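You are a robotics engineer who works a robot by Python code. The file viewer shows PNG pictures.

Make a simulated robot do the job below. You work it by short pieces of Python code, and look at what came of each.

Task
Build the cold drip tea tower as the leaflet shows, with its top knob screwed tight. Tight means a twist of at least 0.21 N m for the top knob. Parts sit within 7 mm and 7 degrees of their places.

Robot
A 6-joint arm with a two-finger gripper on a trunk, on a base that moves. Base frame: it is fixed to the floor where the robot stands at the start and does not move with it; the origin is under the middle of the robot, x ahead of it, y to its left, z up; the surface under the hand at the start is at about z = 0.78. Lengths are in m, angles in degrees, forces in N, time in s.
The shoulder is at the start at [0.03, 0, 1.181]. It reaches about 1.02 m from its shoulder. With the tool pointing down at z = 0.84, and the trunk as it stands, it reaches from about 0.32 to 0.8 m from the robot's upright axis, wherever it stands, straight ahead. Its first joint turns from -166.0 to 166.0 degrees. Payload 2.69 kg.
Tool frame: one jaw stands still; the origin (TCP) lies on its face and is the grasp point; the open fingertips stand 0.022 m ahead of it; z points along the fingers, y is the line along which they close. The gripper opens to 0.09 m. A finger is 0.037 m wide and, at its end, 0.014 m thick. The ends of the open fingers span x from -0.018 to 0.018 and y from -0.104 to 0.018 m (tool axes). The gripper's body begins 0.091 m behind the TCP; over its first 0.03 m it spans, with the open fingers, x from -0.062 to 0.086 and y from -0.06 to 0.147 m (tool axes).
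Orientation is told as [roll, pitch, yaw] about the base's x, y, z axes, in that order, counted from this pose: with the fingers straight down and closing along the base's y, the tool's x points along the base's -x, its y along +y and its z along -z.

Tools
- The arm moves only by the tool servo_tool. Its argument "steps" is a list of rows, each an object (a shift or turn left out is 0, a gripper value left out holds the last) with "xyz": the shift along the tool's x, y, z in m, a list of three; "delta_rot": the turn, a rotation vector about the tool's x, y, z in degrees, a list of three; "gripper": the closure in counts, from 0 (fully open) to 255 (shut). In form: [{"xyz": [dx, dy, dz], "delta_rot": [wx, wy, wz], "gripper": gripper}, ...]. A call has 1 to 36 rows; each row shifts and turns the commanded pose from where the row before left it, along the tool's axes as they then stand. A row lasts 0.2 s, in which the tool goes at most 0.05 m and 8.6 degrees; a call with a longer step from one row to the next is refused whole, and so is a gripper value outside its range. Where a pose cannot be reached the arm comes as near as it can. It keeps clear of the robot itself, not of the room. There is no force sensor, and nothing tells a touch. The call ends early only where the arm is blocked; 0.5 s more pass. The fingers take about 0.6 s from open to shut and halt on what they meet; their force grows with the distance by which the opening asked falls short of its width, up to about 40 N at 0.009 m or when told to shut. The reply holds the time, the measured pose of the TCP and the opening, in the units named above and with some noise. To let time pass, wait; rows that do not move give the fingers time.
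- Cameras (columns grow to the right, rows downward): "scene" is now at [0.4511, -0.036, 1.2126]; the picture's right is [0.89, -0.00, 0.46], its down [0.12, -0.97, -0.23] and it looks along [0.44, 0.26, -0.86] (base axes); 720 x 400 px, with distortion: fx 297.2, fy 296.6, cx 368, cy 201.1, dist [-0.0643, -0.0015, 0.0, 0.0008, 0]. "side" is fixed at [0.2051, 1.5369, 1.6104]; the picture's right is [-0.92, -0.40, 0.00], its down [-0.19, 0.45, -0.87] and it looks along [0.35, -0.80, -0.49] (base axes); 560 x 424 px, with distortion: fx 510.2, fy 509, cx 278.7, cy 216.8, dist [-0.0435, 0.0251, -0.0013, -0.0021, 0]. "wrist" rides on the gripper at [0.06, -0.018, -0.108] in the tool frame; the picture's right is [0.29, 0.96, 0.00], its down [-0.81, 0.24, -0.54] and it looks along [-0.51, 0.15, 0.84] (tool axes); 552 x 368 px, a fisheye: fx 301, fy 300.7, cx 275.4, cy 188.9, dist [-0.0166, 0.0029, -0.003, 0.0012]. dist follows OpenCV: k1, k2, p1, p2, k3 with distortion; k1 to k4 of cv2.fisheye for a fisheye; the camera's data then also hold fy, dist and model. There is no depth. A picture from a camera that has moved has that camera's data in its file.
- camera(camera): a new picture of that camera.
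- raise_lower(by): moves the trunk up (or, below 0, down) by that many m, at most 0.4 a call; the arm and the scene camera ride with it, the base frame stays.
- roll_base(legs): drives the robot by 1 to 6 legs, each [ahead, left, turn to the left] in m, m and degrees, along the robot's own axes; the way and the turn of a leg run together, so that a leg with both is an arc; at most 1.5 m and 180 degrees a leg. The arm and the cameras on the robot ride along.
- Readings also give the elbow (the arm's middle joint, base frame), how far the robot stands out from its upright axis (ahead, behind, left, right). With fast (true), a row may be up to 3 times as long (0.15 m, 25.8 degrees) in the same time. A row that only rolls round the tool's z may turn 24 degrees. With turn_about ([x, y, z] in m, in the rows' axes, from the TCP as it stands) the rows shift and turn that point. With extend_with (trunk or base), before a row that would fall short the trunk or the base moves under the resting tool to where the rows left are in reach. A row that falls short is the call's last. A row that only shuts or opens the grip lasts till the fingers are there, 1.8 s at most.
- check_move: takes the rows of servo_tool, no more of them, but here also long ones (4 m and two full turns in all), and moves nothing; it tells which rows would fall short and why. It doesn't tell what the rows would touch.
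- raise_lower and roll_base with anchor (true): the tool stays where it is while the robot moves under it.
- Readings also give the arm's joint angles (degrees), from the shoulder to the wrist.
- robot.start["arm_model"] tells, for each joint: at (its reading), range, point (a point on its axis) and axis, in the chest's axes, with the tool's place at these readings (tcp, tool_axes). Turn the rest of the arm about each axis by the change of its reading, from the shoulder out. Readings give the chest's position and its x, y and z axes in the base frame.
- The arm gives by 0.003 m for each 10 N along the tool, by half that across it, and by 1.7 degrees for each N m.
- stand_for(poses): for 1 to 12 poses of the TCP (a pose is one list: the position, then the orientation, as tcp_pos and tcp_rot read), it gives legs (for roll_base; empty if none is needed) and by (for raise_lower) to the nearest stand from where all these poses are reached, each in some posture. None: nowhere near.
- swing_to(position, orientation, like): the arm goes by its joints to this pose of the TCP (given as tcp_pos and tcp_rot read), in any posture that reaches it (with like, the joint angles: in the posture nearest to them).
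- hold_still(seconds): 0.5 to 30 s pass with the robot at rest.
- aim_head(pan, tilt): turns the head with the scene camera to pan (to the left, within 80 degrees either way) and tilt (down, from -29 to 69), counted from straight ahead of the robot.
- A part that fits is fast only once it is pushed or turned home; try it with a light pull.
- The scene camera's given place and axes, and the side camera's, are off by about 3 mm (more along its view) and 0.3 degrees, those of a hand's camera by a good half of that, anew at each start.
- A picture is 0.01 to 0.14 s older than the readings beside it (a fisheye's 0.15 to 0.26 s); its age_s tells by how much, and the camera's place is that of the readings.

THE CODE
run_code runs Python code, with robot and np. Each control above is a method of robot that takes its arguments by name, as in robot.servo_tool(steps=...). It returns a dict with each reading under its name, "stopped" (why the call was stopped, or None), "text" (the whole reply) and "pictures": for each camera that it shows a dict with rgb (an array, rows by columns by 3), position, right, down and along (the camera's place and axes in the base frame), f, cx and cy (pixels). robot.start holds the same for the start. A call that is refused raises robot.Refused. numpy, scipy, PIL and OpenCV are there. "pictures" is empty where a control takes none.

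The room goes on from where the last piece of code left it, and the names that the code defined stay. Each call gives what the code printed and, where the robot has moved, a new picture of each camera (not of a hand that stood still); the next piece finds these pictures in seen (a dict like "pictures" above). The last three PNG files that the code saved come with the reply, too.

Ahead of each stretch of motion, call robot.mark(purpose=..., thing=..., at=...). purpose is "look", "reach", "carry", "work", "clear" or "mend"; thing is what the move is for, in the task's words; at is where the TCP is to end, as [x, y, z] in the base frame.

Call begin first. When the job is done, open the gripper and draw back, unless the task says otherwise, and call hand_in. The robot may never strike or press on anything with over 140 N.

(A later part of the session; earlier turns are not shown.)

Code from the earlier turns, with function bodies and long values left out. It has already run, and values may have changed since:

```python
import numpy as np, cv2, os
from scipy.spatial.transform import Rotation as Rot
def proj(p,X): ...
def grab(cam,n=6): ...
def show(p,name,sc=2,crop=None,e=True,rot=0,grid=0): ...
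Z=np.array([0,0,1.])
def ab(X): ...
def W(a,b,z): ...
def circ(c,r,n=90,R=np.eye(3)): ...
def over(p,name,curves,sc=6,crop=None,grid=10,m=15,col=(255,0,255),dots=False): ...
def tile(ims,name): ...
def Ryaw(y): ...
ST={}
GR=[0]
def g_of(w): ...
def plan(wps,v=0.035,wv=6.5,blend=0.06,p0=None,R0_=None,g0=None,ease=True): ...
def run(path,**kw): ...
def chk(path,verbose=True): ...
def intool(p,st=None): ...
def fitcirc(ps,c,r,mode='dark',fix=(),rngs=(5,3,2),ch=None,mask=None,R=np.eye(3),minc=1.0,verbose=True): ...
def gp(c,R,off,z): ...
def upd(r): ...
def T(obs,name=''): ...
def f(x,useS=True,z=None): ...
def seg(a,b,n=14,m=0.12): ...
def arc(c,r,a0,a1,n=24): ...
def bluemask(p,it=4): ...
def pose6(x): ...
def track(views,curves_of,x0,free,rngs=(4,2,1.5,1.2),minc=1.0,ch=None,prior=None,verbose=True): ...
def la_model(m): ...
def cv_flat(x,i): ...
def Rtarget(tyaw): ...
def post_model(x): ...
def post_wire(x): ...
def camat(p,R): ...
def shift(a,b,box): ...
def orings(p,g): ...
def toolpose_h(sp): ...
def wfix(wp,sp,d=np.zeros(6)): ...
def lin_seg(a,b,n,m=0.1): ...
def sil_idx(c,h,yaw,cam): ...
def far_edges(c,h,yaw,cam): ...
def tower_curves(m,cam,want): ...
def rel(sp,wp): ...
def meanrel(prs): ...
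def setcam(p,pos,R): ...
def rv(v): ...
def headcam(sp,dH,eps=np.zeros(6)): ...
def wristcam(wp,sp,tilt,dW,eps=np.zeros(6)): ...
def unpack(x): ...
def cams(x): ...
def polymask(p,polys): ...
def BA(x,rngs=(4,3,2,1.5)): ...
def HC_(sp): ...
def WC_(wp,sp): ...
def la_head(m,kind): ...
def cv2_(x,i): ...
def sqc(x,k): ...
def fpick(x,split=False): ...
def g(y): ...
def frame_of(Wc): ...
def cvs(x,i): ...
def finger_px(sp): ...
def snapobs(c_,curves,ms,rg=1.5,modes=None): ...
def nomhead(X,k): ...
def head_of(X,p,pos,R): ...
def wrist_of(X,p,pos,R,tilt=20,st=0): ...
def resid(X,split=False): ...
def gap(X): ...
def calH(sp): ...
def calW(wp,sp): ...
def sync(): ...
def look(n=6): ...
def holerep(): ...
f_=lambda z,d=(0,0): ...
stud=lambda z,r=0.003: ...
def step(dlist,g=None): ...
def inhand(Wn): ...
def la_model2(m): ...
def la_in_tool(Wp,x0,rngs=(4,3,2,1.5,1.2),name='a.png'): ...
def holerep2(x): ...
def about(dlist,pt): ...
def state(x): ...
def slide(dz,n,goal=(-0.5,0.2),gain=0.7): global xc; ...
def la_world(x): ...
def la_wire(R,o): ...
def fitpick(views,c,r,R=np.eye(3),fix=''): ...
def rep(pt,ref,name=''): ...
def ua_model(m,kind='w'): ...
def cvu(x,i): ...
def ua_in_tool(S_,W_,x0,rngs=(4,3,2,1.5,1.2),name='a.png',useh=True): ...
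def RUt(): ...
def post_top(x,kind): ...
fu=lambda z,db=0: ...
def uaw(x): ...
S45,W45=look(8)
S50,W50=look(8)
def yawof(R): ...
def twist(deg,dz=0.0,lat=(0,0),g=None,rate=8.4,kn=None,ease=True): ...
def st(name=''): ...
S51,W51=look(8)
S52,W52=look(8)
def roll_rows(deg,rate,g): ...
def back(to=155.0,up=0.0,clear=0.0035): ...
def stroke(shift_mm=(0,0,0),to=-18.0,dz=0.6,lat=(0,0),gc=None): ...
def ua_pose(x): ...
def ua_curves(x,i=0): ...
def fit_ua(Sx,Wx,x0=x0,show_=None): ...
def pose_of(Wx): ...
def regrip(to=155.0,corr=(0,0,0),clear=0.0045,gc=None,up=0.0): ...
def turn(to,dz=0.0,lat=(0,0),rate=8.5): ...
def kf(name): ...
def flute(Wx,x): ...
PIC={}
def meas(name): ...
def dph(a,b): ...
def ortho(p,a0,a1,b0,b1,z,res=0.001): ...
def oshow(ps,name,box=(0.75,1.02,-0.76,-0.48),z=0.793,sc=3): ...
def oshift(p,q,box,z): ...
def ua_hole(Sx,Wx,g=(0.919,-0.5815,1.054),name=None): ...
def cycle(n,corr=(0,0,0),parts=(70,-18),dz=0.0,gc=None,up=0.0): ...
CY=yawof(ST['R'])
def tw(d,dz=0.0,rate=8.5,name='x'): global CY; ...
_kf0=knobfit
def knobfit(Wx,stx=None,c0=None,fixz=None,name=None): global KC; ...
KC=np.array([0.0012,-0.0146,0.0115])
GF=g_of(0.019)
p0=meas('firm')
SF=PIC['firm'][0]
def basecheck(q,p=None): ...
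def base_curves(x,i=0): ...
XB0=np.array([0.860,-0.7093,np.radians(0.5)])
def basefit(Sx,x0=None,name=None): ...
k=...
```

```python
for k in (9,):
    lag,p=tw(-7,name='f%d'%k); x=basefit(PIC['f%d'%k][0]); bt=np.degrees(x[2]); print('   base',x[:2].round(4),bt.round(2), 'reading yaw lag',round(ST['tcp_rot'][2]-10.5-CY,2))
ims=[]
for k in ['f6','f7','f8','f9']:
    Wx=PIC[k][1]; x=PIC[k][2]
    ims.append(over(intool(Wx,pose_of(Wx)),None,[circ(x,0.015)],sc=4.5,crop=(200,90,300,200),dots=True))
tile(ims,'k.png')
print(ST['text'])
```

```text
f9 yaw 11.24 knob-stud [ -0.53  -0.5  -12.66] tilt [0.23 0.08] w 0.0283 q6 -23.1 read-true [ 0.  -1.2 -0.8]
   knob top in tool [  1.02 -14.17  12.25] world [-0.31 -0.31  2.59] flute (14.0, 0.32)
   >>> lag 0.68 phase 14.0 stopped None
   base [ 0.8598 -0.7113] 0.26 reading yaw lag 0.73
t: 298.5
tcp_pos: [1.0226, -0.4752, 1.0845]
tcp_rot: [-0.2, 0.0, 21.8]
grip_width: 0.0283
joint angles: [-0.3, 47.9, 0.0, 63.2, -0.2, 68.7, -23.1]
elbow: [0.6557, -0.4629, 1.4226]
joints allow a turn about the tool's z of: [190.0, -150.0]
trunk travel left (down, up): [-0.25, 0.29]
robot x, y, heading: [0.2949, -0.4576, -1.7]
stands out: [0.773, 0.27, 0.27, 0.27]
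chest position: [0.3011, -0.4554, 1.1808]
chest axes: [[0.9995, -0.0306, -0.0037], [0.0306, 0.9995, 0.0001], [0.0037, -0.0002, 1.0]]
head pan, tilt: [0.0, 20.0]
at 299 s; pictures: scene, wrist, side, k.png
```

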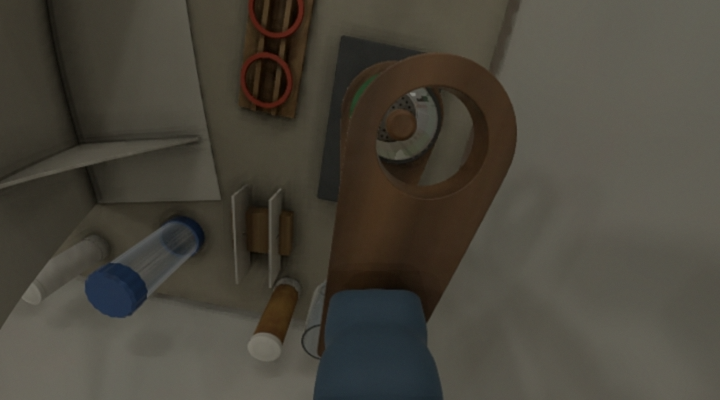

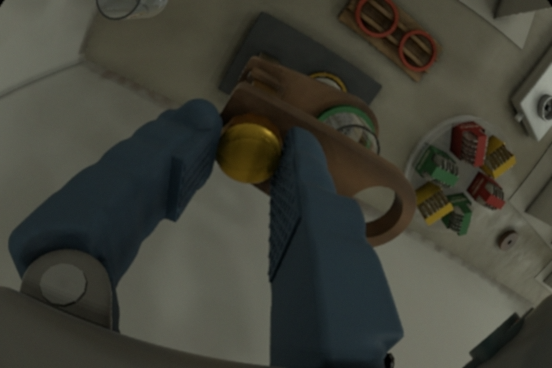

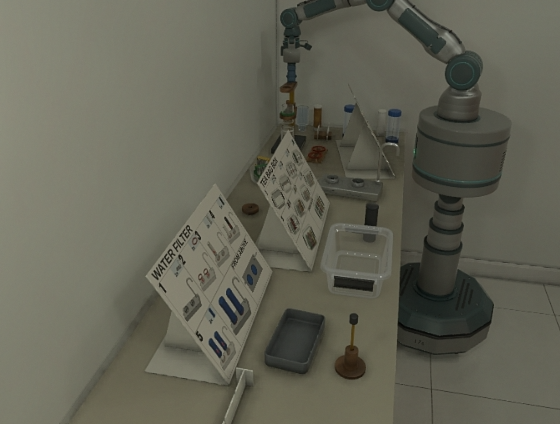

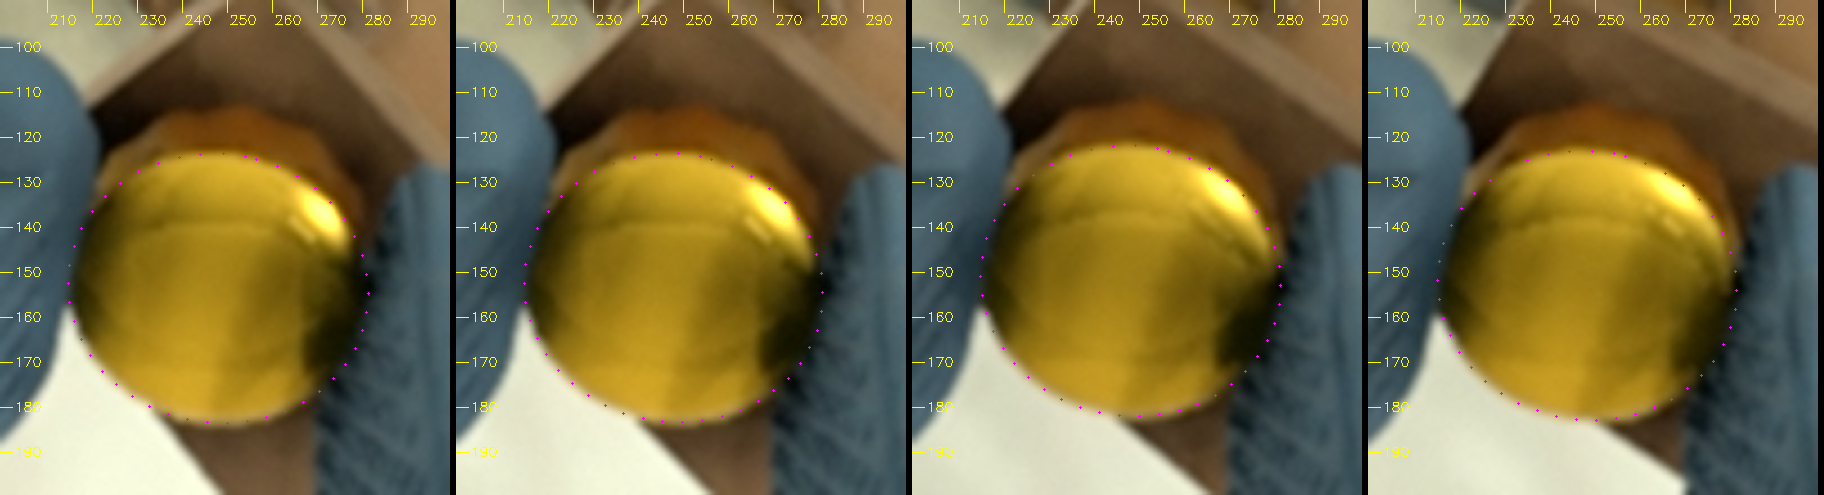

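```python
lag,p=tw(-6,name='f10'); x=basefit(PIC['f10'][0]); print('   base',x[:2].round(4),np.degrees(x[2]).round(2))
y0=yawof(ST['R'])
robot.mark(purpose='clear',thing='top knob',at=(ST['p']+Z*0.06).tolist())
r=upd(robot.servo_tool(steps=[dict(xyz=[0,0,-0.003],gripper=GR[0])])); y1=yawof(ST['R'])
r=upd(robot.servo_tool(steps=[dict(gripper=g_of(0.045))])); GR[0]=g_of(0.045)
y2=yawof(ST['R']); print('yaw loaded',y0,y1,'free',y2,'spring',y0-y2,'-> N m',(y0-y2)/1.7,'cmd',CY); p=meas('rel')
c=ua_hole(*PIC['rel'][:2],g=(0.9215,-0.583,1.055))
over(PIC['rel'][0],'k.png',[circ(c,0.0188),circ(c-Z*0.015,0.0188)],sc=5,m=40,dots=True)
```

```text
f10 yaw 5.24 knob-stud [ -0.57  -0.5  -12.73] tilt [0.18 0.01] w 0.0283 q6 -17.2 read-true [ 0.3 -0.4  0.9]
   knob top in tool [  0.71 -14.21  12.49] world [-0.05 -0.36  2.28] flute (12.4, 0.26)
   >>> lag 0.67 phase 12.4 stopped None
   base [ 0.8572 -0.497 ] 0.96
yaw loaded 5.238765310822076 4.980003804204093 free 4.468237735843095 spring 0.7705275749789813 -> N m 0.45325151469351843 cmd 4.5660054248297115
rel yaw 4.47 knob-stud [ -1.47  -0.34 -12.88] tilt [ 0.27 -0.01] w 0.0445 q6 -16.4 read-true [ 0.3 -0.8  0.3]
   knob top in tool [ -0.06 -14.62  12.11] world [-0.12 -0.57  2.5 ] flute (14.2, 0.31)
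hole [ 0.9244 -0.5822  1.0576] 0.1
at 300 s; pictures: scene, wrist, side, k.png
```

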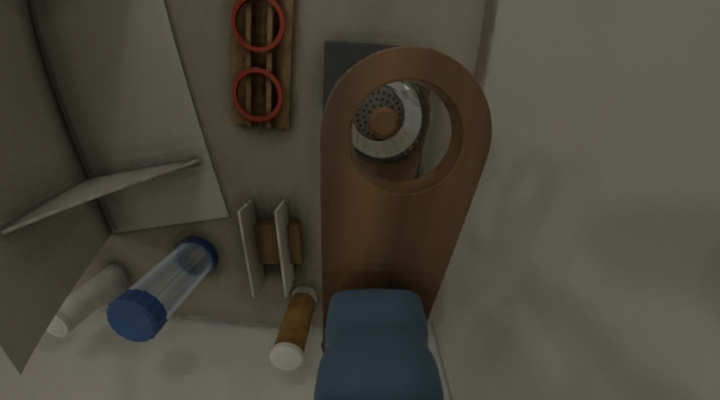

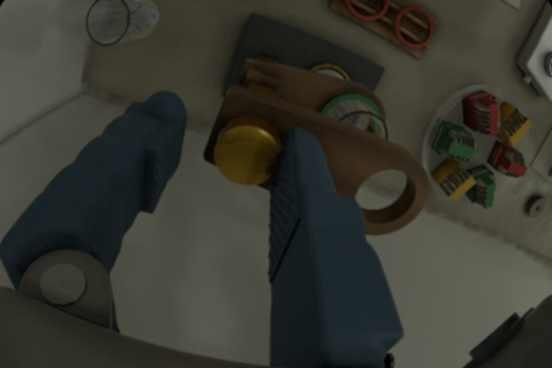

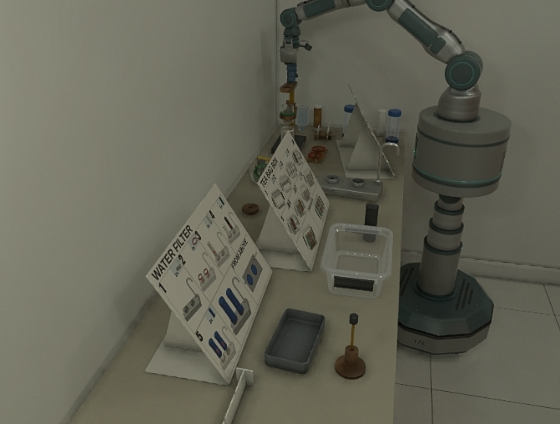

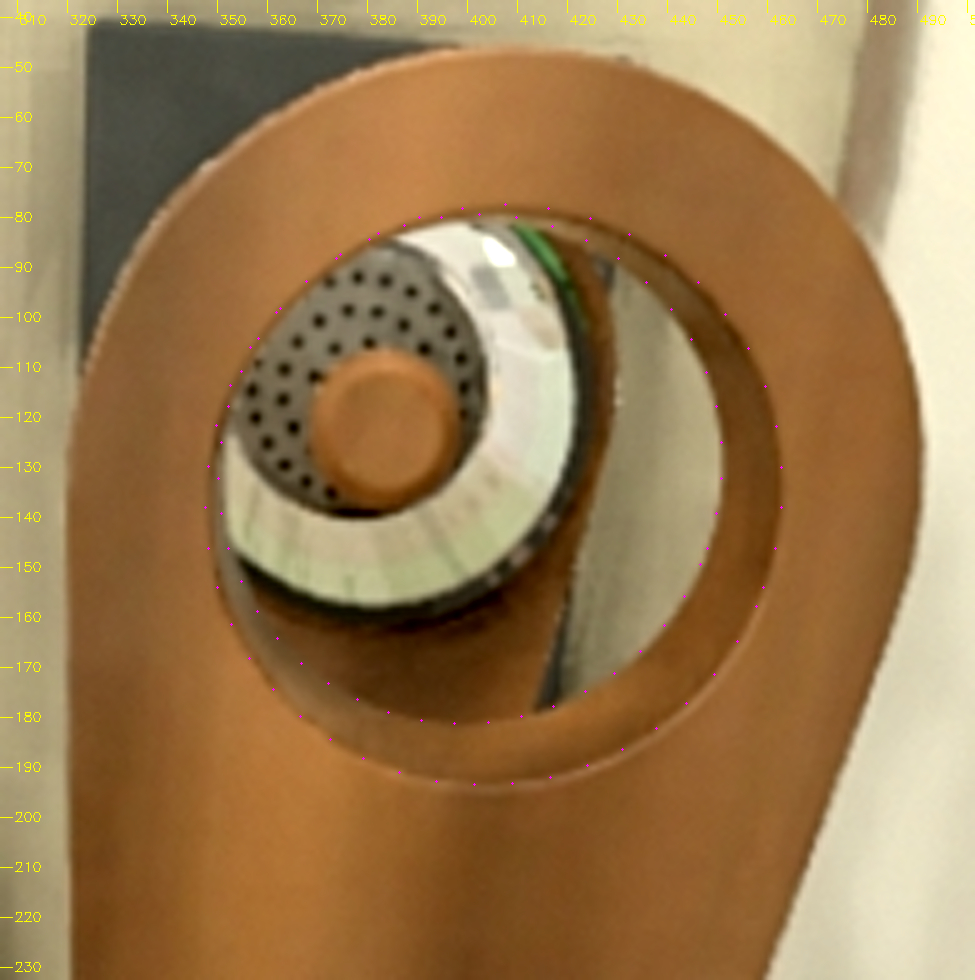

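```python
Sa,Sb,Sc=S51,PIC['f3'][0],PIC['t9_1'][0]
X=T([(S51,(190.5,231)),(PIC['f3'][0],(225,286)),(W45,(412.5,61.5)),(PIC['rel'][1],(108,22))],'tank rim')
views=[S51,PIC['f3'][0],PIC['t9_1'][0],PIC['t9_0'][0],W45,W50,W52,PIC['t8_2'][1],PIC['f7'][0]]
TR,rT=fitcirc(views,X,0.026,mode='dark',rngs=(5,3,2))
ims=[over(p,None,[circ(TR,rT)],sc=5,m=35,dots=True) for p in (S51,PIC['t9_0'][0],W50)]
tile(ims,'k.png')
ims=[over(p,None,[circ(TR,rT)],sc=5,m=40,dots=True) for p in (PIC['f3'][0],W52,PIC['t8_2'][1])]
tile(ims,'k2.png')
sd=grab('side',8); uv=proj(sd,TR)[0]; over(sd,'sd.png',[circ(TR,rT)],sc=14,crop=(uv[0]-30,uv[1]-15,uv[0]+35,uv[1]+35),dots=True)
```

```text
tank rim [ 0.9047 -0.8479  0.8922] [0.0005, 0.0016, 0.0015, 0.003]
fit [ 1.0443 -0.6703  0.8926  0.0275] ab [ 0.9047 -0.8494  0.8926] n 722 med res 0.39
at 300 s; pictures: k.png, k2.png, sd.png
```

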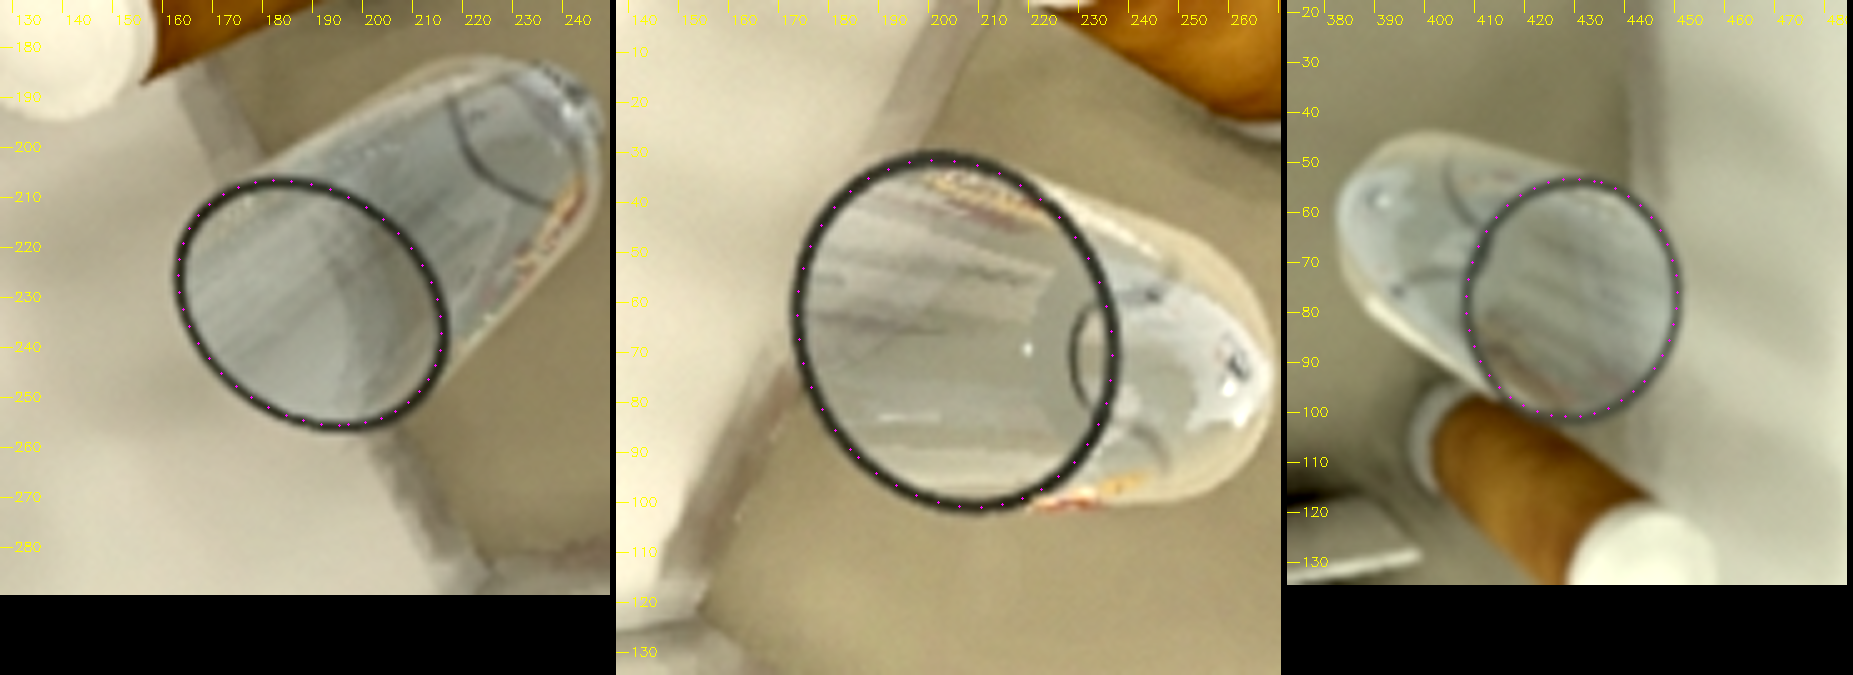

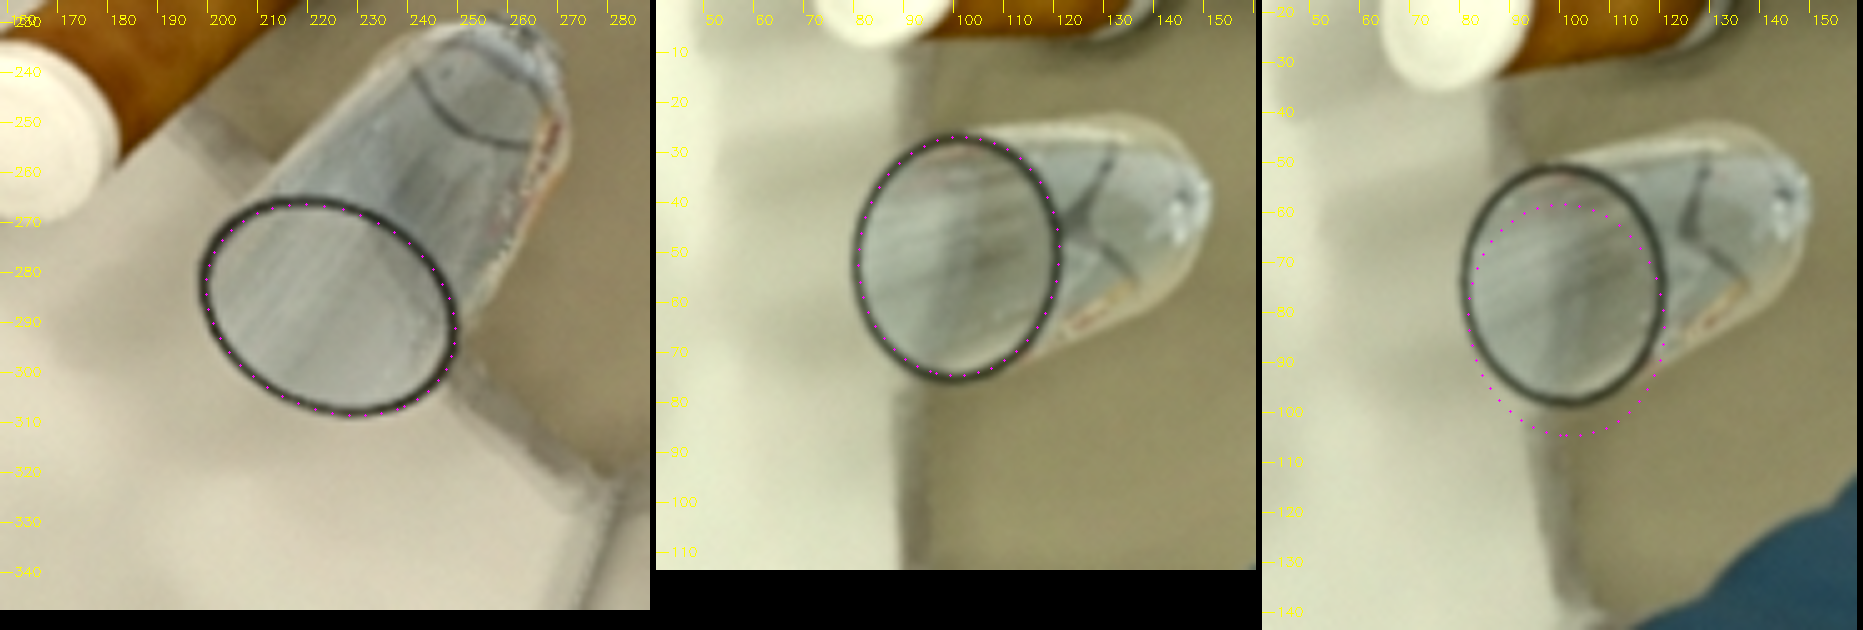

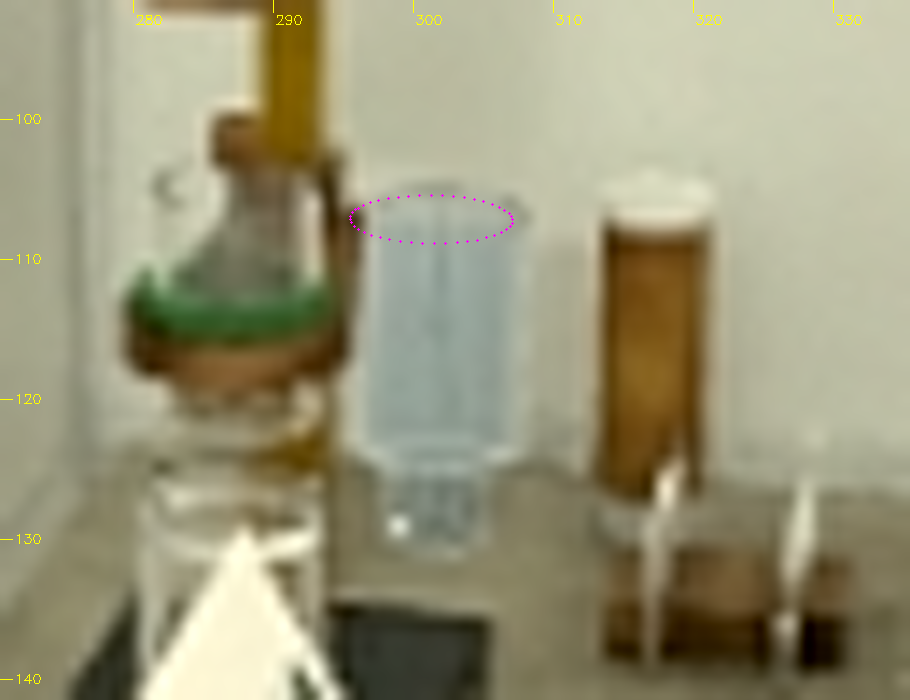

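```python
oshow([S51,PIC['f3'][0],W52],'k.png',box=(0.70,1.07,-1.0,-0.78),z=0.78,sc=2.6)
show(S51,'s.png',4,(80,100,320,400),grid=20)
show(PIC['f7'][0],'s2.png',4,(180,180,460,400),grid=20)
```

```text
at 300 s; pictures: k.png, s.png, s2.png
```

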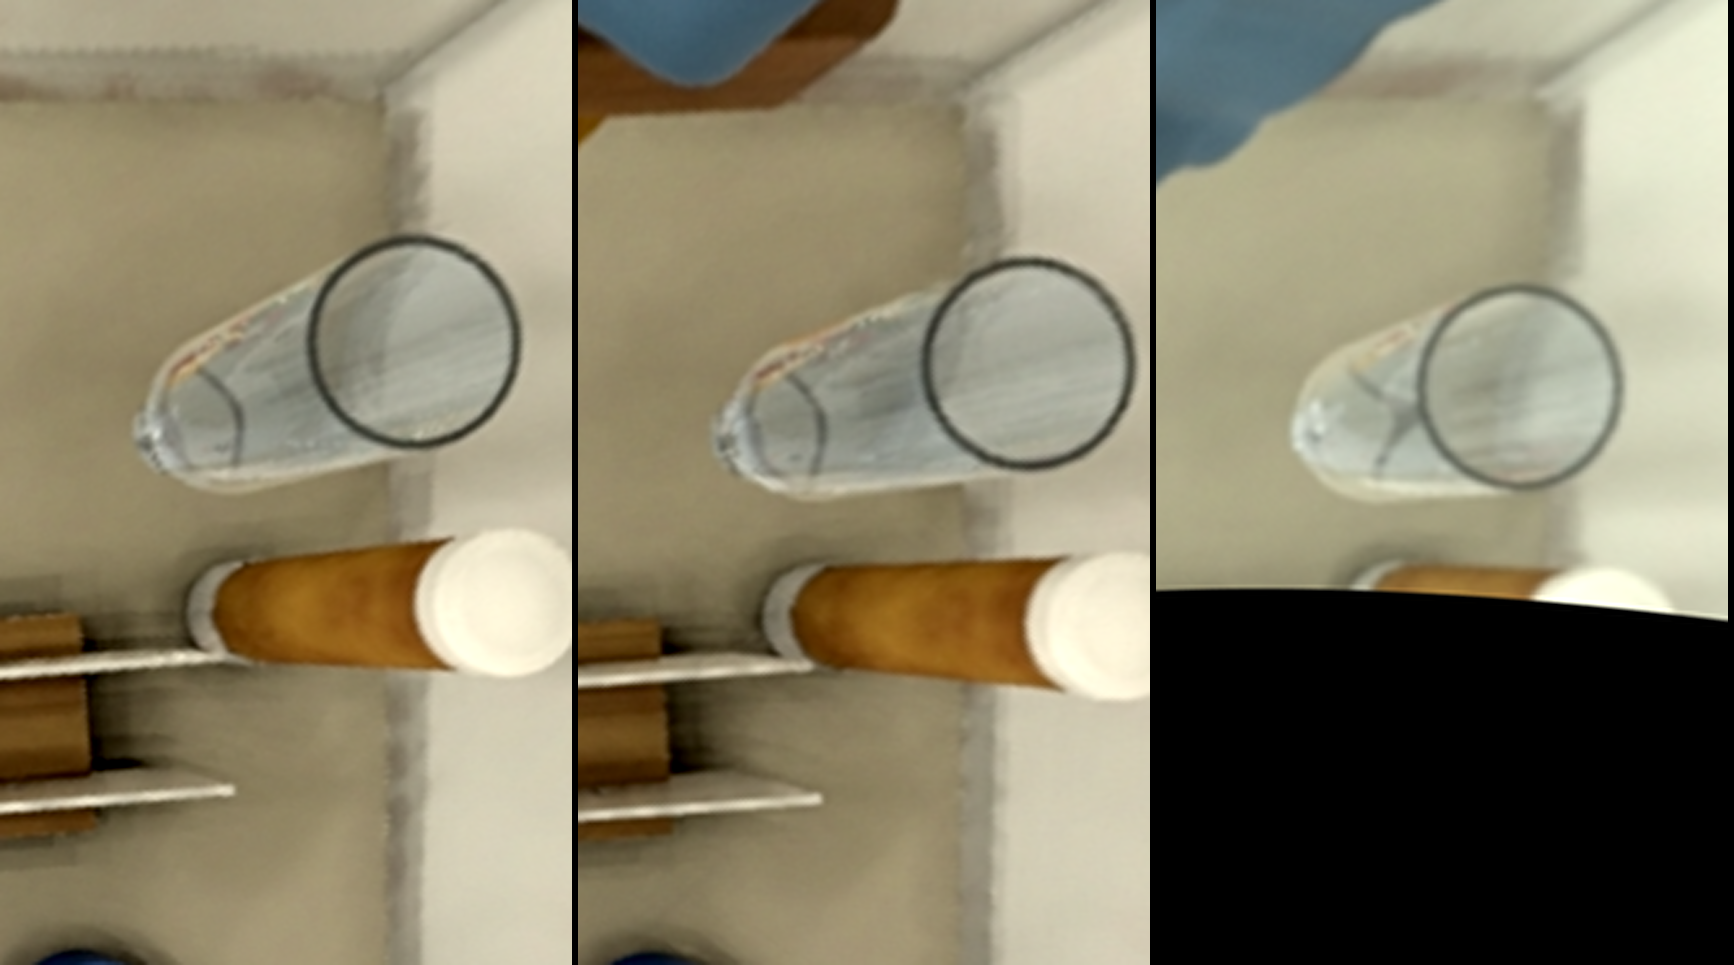

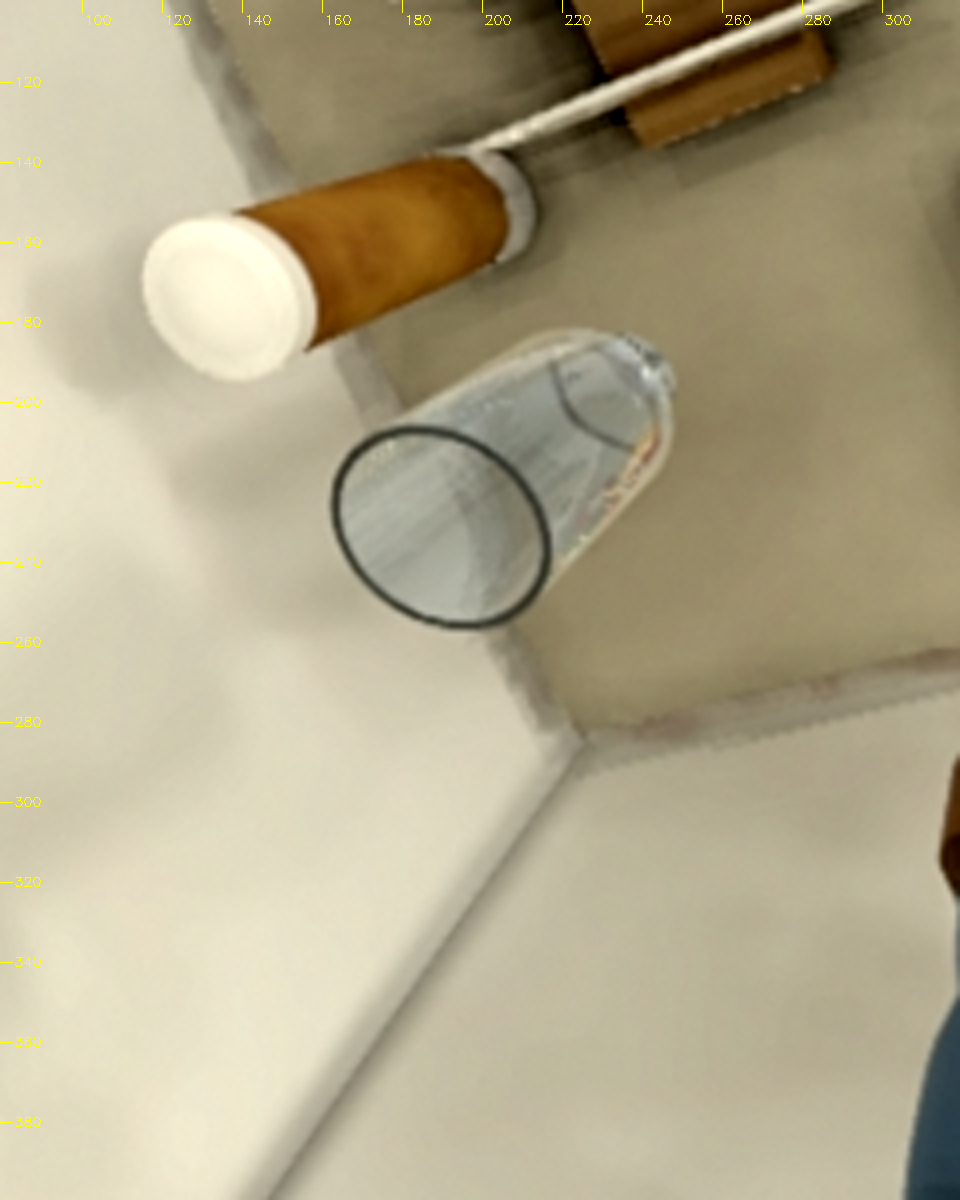

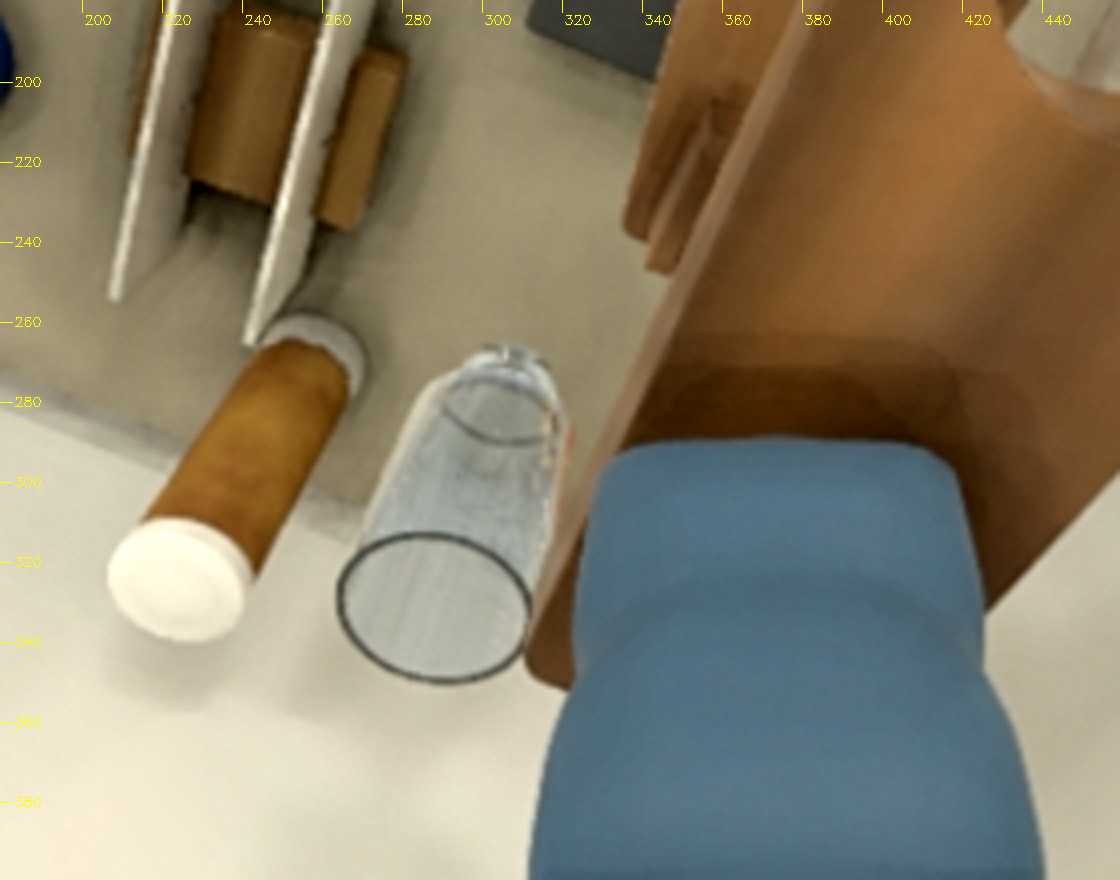

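```python
BT=T([(S51,(136.5,173)),(PIC['f7'][0],(224,325))],'bottle top')
Rt=Ryaw(33); rTo=0.029
ph=gp(TR,Rt,rTo+0.006,0.955)
for nm,pt in dict(cam=(0.086,-0.04),cam2=(0.086,0.0),fing=(0.018,-0.092),fing2=(-0.018,-0.092),head1=(0.04,0.147),head2=(-0.04,0.147),body=(-0.062,0.06),body2=(-0.062,-0.06),body3=(0.04,-0.06)).items():
    print(nm,ab(ph+Rt@np.array([pt[0],pt[1],0]))[:2].round(3))
p0=ST['p'].copy(); R0=ST['R'].copy()
pm=ph.copy(); pm[2]=1.085
wps=[(p0+R0[:,1]*0.003+Z*0.008,R0,GR[0]),(p0+R0[:,1]*0.003+Z*0.05,Ryaw(8),g_of(0.05)),(W(0.895,-0.76,1.14),Ryaw(27),g_of(0.065)),(pm,Rt,g_of(0.073)),(ph,Rt,g_of(0.073))]
path=plan(wps,v=0.03,blend=0.035); print(len(path))
for p,R,g in path: print(ab(p).round(3),round(yawof(R)),round(g))
chk(path)
```

```text
bottle top [ 0.8344 -0.8727  0.8922] [0.0005, 0.0005]
cam [ 0.835 -0.9  ]
cam2 [ 0.814 -0.867]
fing [ 0.921 -0.907]
fing2 [ 0.951 -0.887]
head1 [ 0.772 -0.719]
head2 [ 0.839 -0.675]
body [ 0.905 -0.736]
body2 [ 0.97  -0.837]
body3 [ 0.885 -0.892]
17
[ 0.92  -0.652  1.085] 4 128
[ 0.919 -0.649  1.094] 5 128
[ 0.919 -0.649  1.104] 9 124
[ 0.919 -0.649  1.119] 16 119
[ 0.918 -0.656  1.13 ] 22 114
[ 0.914 -0.675  1.136] 27 103
[ 0.907 -0.704  1.138] 32 92
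[ 0.901 -0.733  1.139] 37 81
[ 0.896 -0.76   1.133] 40 70
[ 0.891 -0.783  1.118] 38 62
[ 0.888 -0.804  1.098] 35 54
[ 0.886 -0.817  1.074] 33 48
[ 0.886 -0.82   1.045] 33 48
[ 0.886 -0.82   1.016] 33 48
[ 0.886 -0.82   0.986] 33 48
[ 0.886 -0.82   0.965] 33 48
[ 0.886 -0.82   0.955] 33 48
0 [ 0.9196 -0.6522  1.0851] [ -0.  49.   0.  62.   0.  70. -17.] 0.0 elbow [ 0.56 -0.58  1.42]
4 [ 0.9179 -0.6561  1.1302] [  0.  47.   0.  59.  -0.  75. -34.] 0.0 elbow [ 0.56 -0.58  1.43]
8 [ 0.8955 -0.7598  1.133 ] [  9.  48.   0.  55.  -0.  76. -61.] 0.0 elbow [ 0.55 -0.63  1.42]
12 [ 0.8856 -0.82    1.0454] [ 14.  55.   0.  57.   0.  69. -59.] 0.0 elbow [ 0.56 -0.66  1.38]
16 [ 0.8856 -0.82    0.955 ] [ 14.  61.   0.  59.   0.  60. -59.] 0.0 elbow [ 0.58 -0.67  1.35]
every row is in reach
at 300 s; pictures: scene, wrist, side
```

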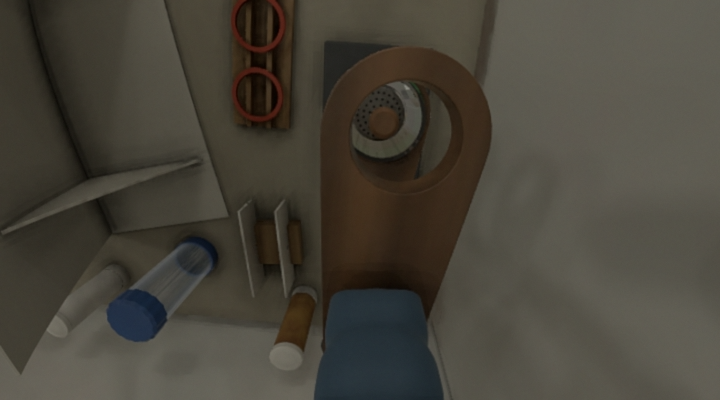

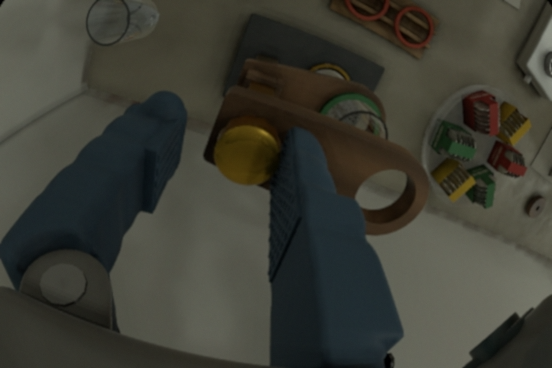

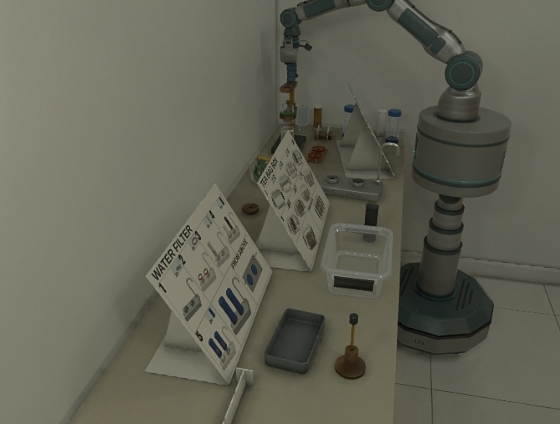

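```python
print([yawof(Ryaw(a)) for a in (8,27,33)],[yawof(w[1]) for w in wps])
```

```text
[np.float64(22.968237735843097), np.float64(41.96823773584309), np.float64(47.9682377358431)] [np.float64(4.468237735843095), np.float64(22.968237735843097), np.float64(41.96823773584309), np.float64(32.99999999999999), np.float64(32.99999999999999)]
at 300 s; pictures: none, as the robot has not moved
```

```python
Rc=R0.copy(); R0=np.diag([-1.,1.,-1.]); assert np.allclose(Ryaw(33),Rt)
p0=ST['p'].copy()
wps=[(p0+Rc[:,1]*0.003+Z*0.008,Rc,GR[0]),(p0+Rc[:,1]*0.003+Z*0.05,Ryaw(8),g_of(0.05)),(W(0.895,-0.76,1.135),Ryaw(27),g_of(0.065)),(pm,Rt,g_of(0.073)),(ph,Rt,g_of(0.073))]
path=plan(wps,v=0.03,blend=0.035); print([round(yawof(R)) for p,R,g in path])
robot.mark(purpose='reach',thing='water tank',at=gp(TR,Rt,rTo,0.888).tolist())
r=run(path); r=upd(robot.hold_still(seconds=0.5))
S60,W60=look(8)
TR2,rT2=fitcirc([S60,W60],TR,rT,mode='dark',rngs=(5,3,2))
cv=[circ(TR2,rT2),circ(W(*ab(TR2)[:2],0.78),0.0175),circ(W(*ab(TR2)[:2],0.807),0.029)]
tile([over(S60,None,cv,sc=5,m=25,dots=True),over(W60,None,cv,sc=5,m=25,dots=True)],'k.png')
print(ST['R'].T@(TR2-ST['p']))
```

```text
[4, 5, 6, 9, 14, 19, 23, 27, 30, 32, 33, 33, 33, 33, 33, 33]
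t 304.6 abz [ 0.884  -0.8218  0.9545] rpy [-0.1, -0.2, 43.0] w 0.0733 q [13.8, 59.6, 0.0, 60.9, 0.1, 59.1, -58.7] stopped None
  err mm [-1.7 -1.8 -0.5] deg [ 0.03  0.04 -0.36]
fit [ 1.0449 -0.6692  0.8936  0.0275] ab [ 0.9055 -0.8484  0.8936] n 127 med res 0.1
[-0.0035 -0.0345  0.0613]
at 305 s; pictures: scene, wrist, side, k.png
```

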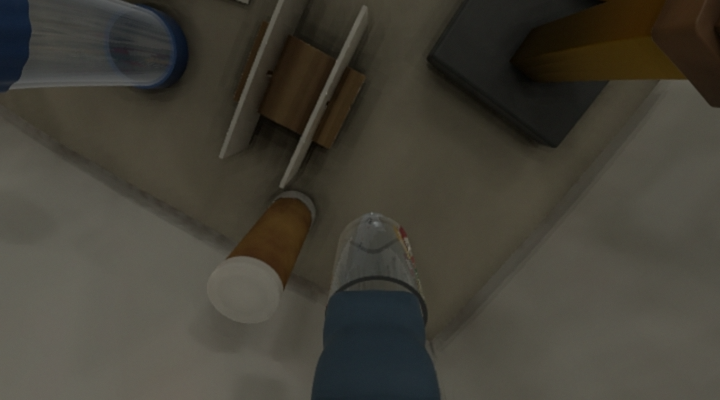

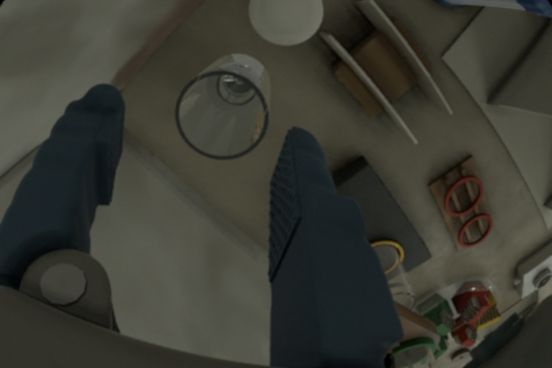

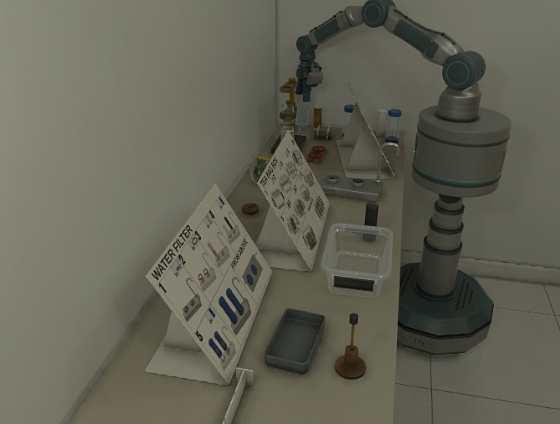

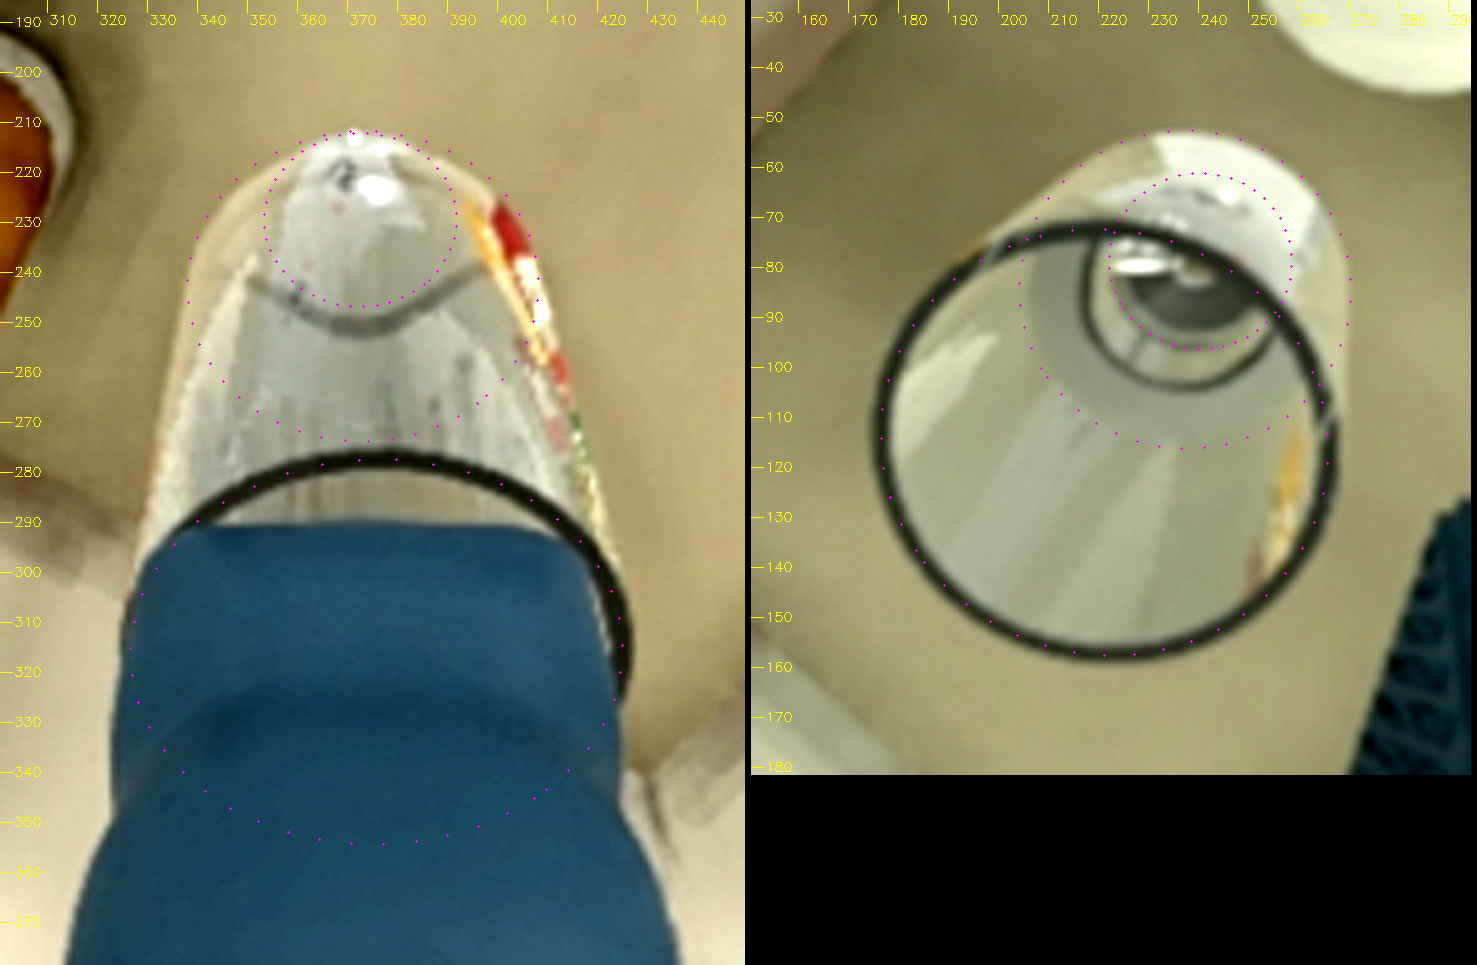

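```python
TR=TR2; rTo=0.0286
p1=gp(TR,Rt,rTo+0.0055,0.918); p2=gp(TR,Rt,rTo+0.003,0.8895)
r=run(plan([(p1,Rt),(p2,Rt)],v=0.016,blend=0.01))
print('rim in tool',ST['R'].T@(TR-ST['p']))
S61,W61=look(8)
tile([over(S61,None,cv,sc=3,m=25,dots=True),over(W61,None,cv,sc=5,m=25,dots=True)],'k.png')
```

```text
t 306.7 abz [ 0.8897 -0.8214  0.8901] rpy [0.0, -0.2, 43.6] w 0.0733 q [13.6, 66.0, 0.0, 58.4, 0.2, 55.4, -59.0] stopped None
  err mm [1.4 0.5 0.6] deg [0.1  0.13 0.14]
rim in tool [ 0.0015 -0.0312 -0.0035]
at 307 s; pictures: scene, wrist, side, k.png
```

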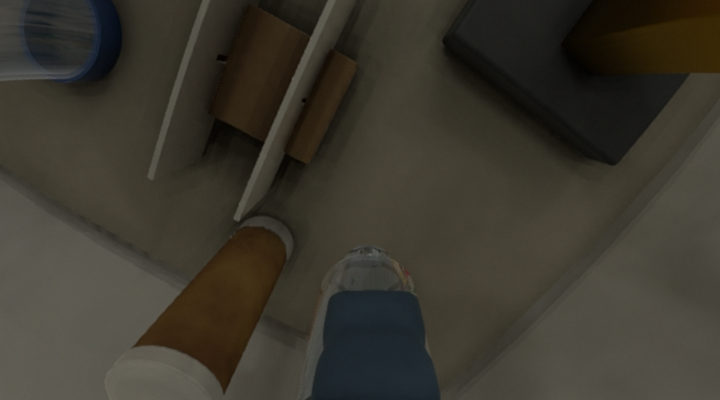

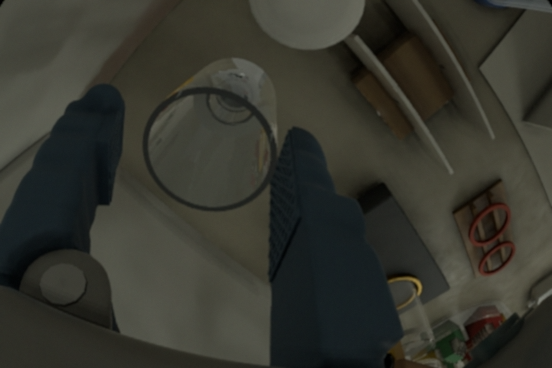

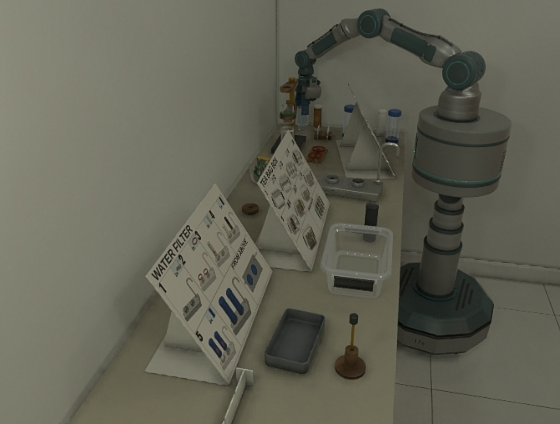

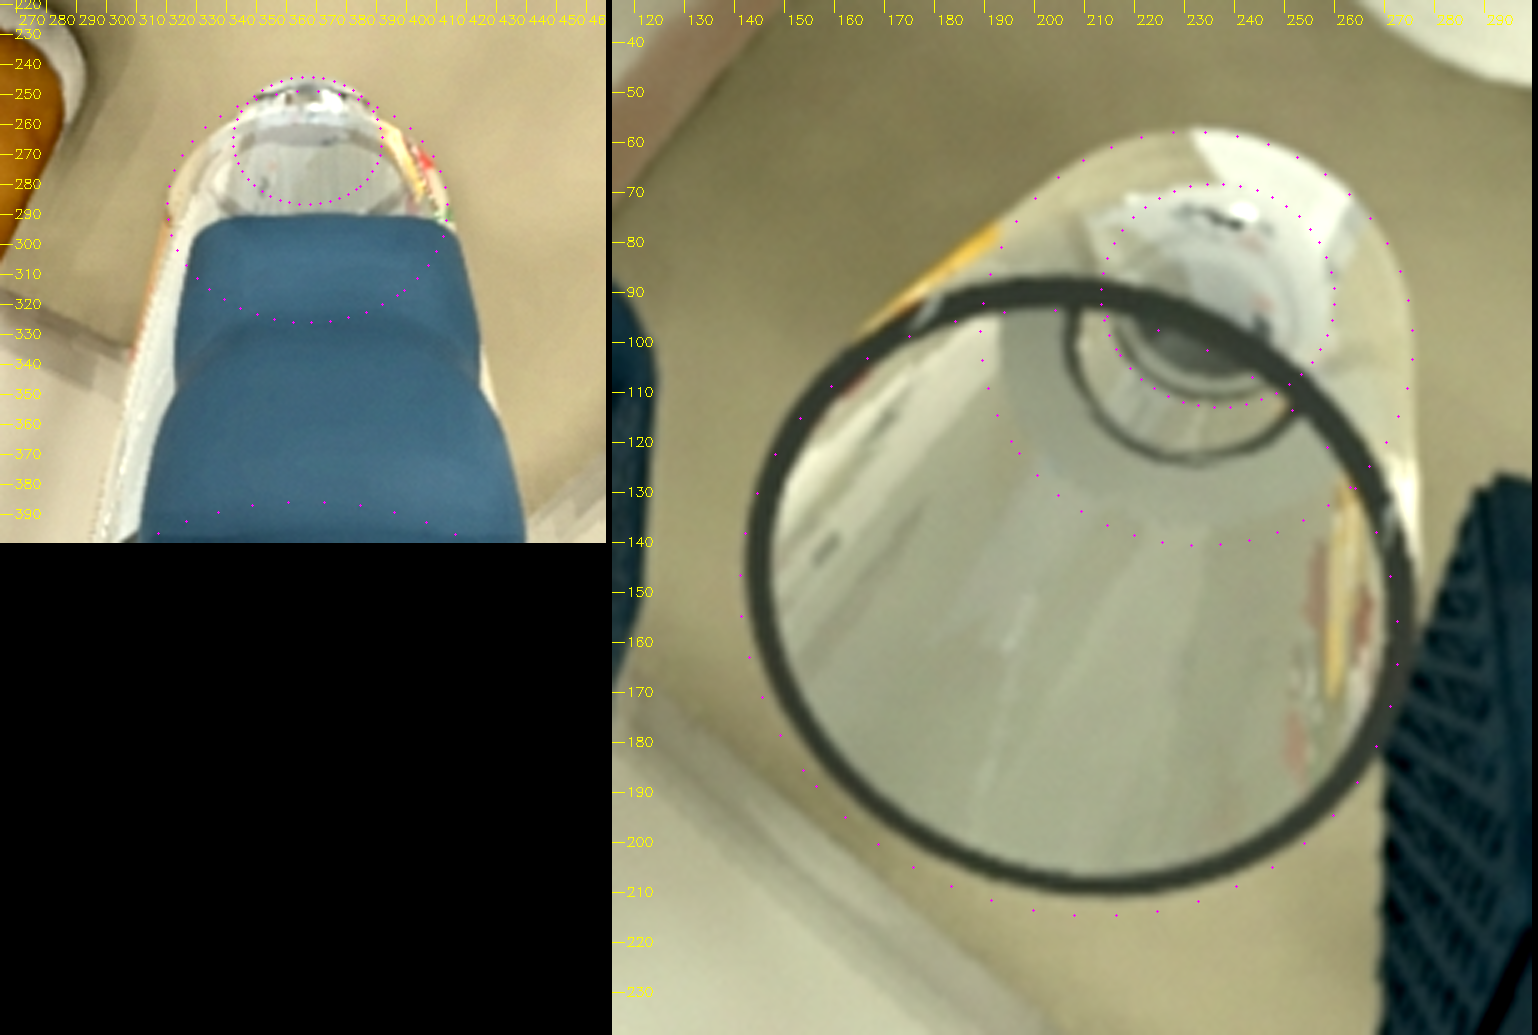

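```python
Rc=ST['R'].copy(); p0=ST['p'].copy(); p1=p0+Rc@np.array([0.001,-0.0024,0.0005])
path=[(p0,Rc,GR[0]),(p1,Rc,g_of(0.067)),(p1,Rc,g_of(0.061)),(p1,Rc,g_of(0.057)),(p1,Rc,g_of(0.0505))]
r=run(path); r=upd(robot.hold_still(seconds=0.5))
print('rim in tool (old)',ST['R'].T@(TR-ST['p']),ST['grip_width'])
S62,W62=look(8); st62=dict(ST)
c,rr_=fitcirc([intool(W62)],ST['R'].T@(TR-ST['p']),0.0275,mode='dark',fix='r',rngs=(5,3,2))
print(c); TRt=c
tile([over(S62,None,cv,sc=4,m=25,dots=True),over(W62,None,cv,sc=5,m=25,dots=True)],'k.png')
```

```text
t 308.3 abz [ 0.8904 -0.8229  0.8892] rpy [-0.2, -0.1, 43.6] w 0.0577 q [13.6, 66.2, 0.0, 58.2, 0.0, 55.1, -59.0] stopped None
  err mm [ 0.2  1.1 -0.5] deg [-0.21 -0.2   0.01]
rim in tool (old) [ 0.0014 -0.0296 -0.0043] 0.0577
fit [ 0.0005 -0.0281 -0.0037  0.0275] ab [-0.0046 -0.0277 -0.0037] n 44 med res 0.12
[ 0.0005 -0.0281 -0.0037]
at 309 s; pictures: scene, wrist, side, k.png
```

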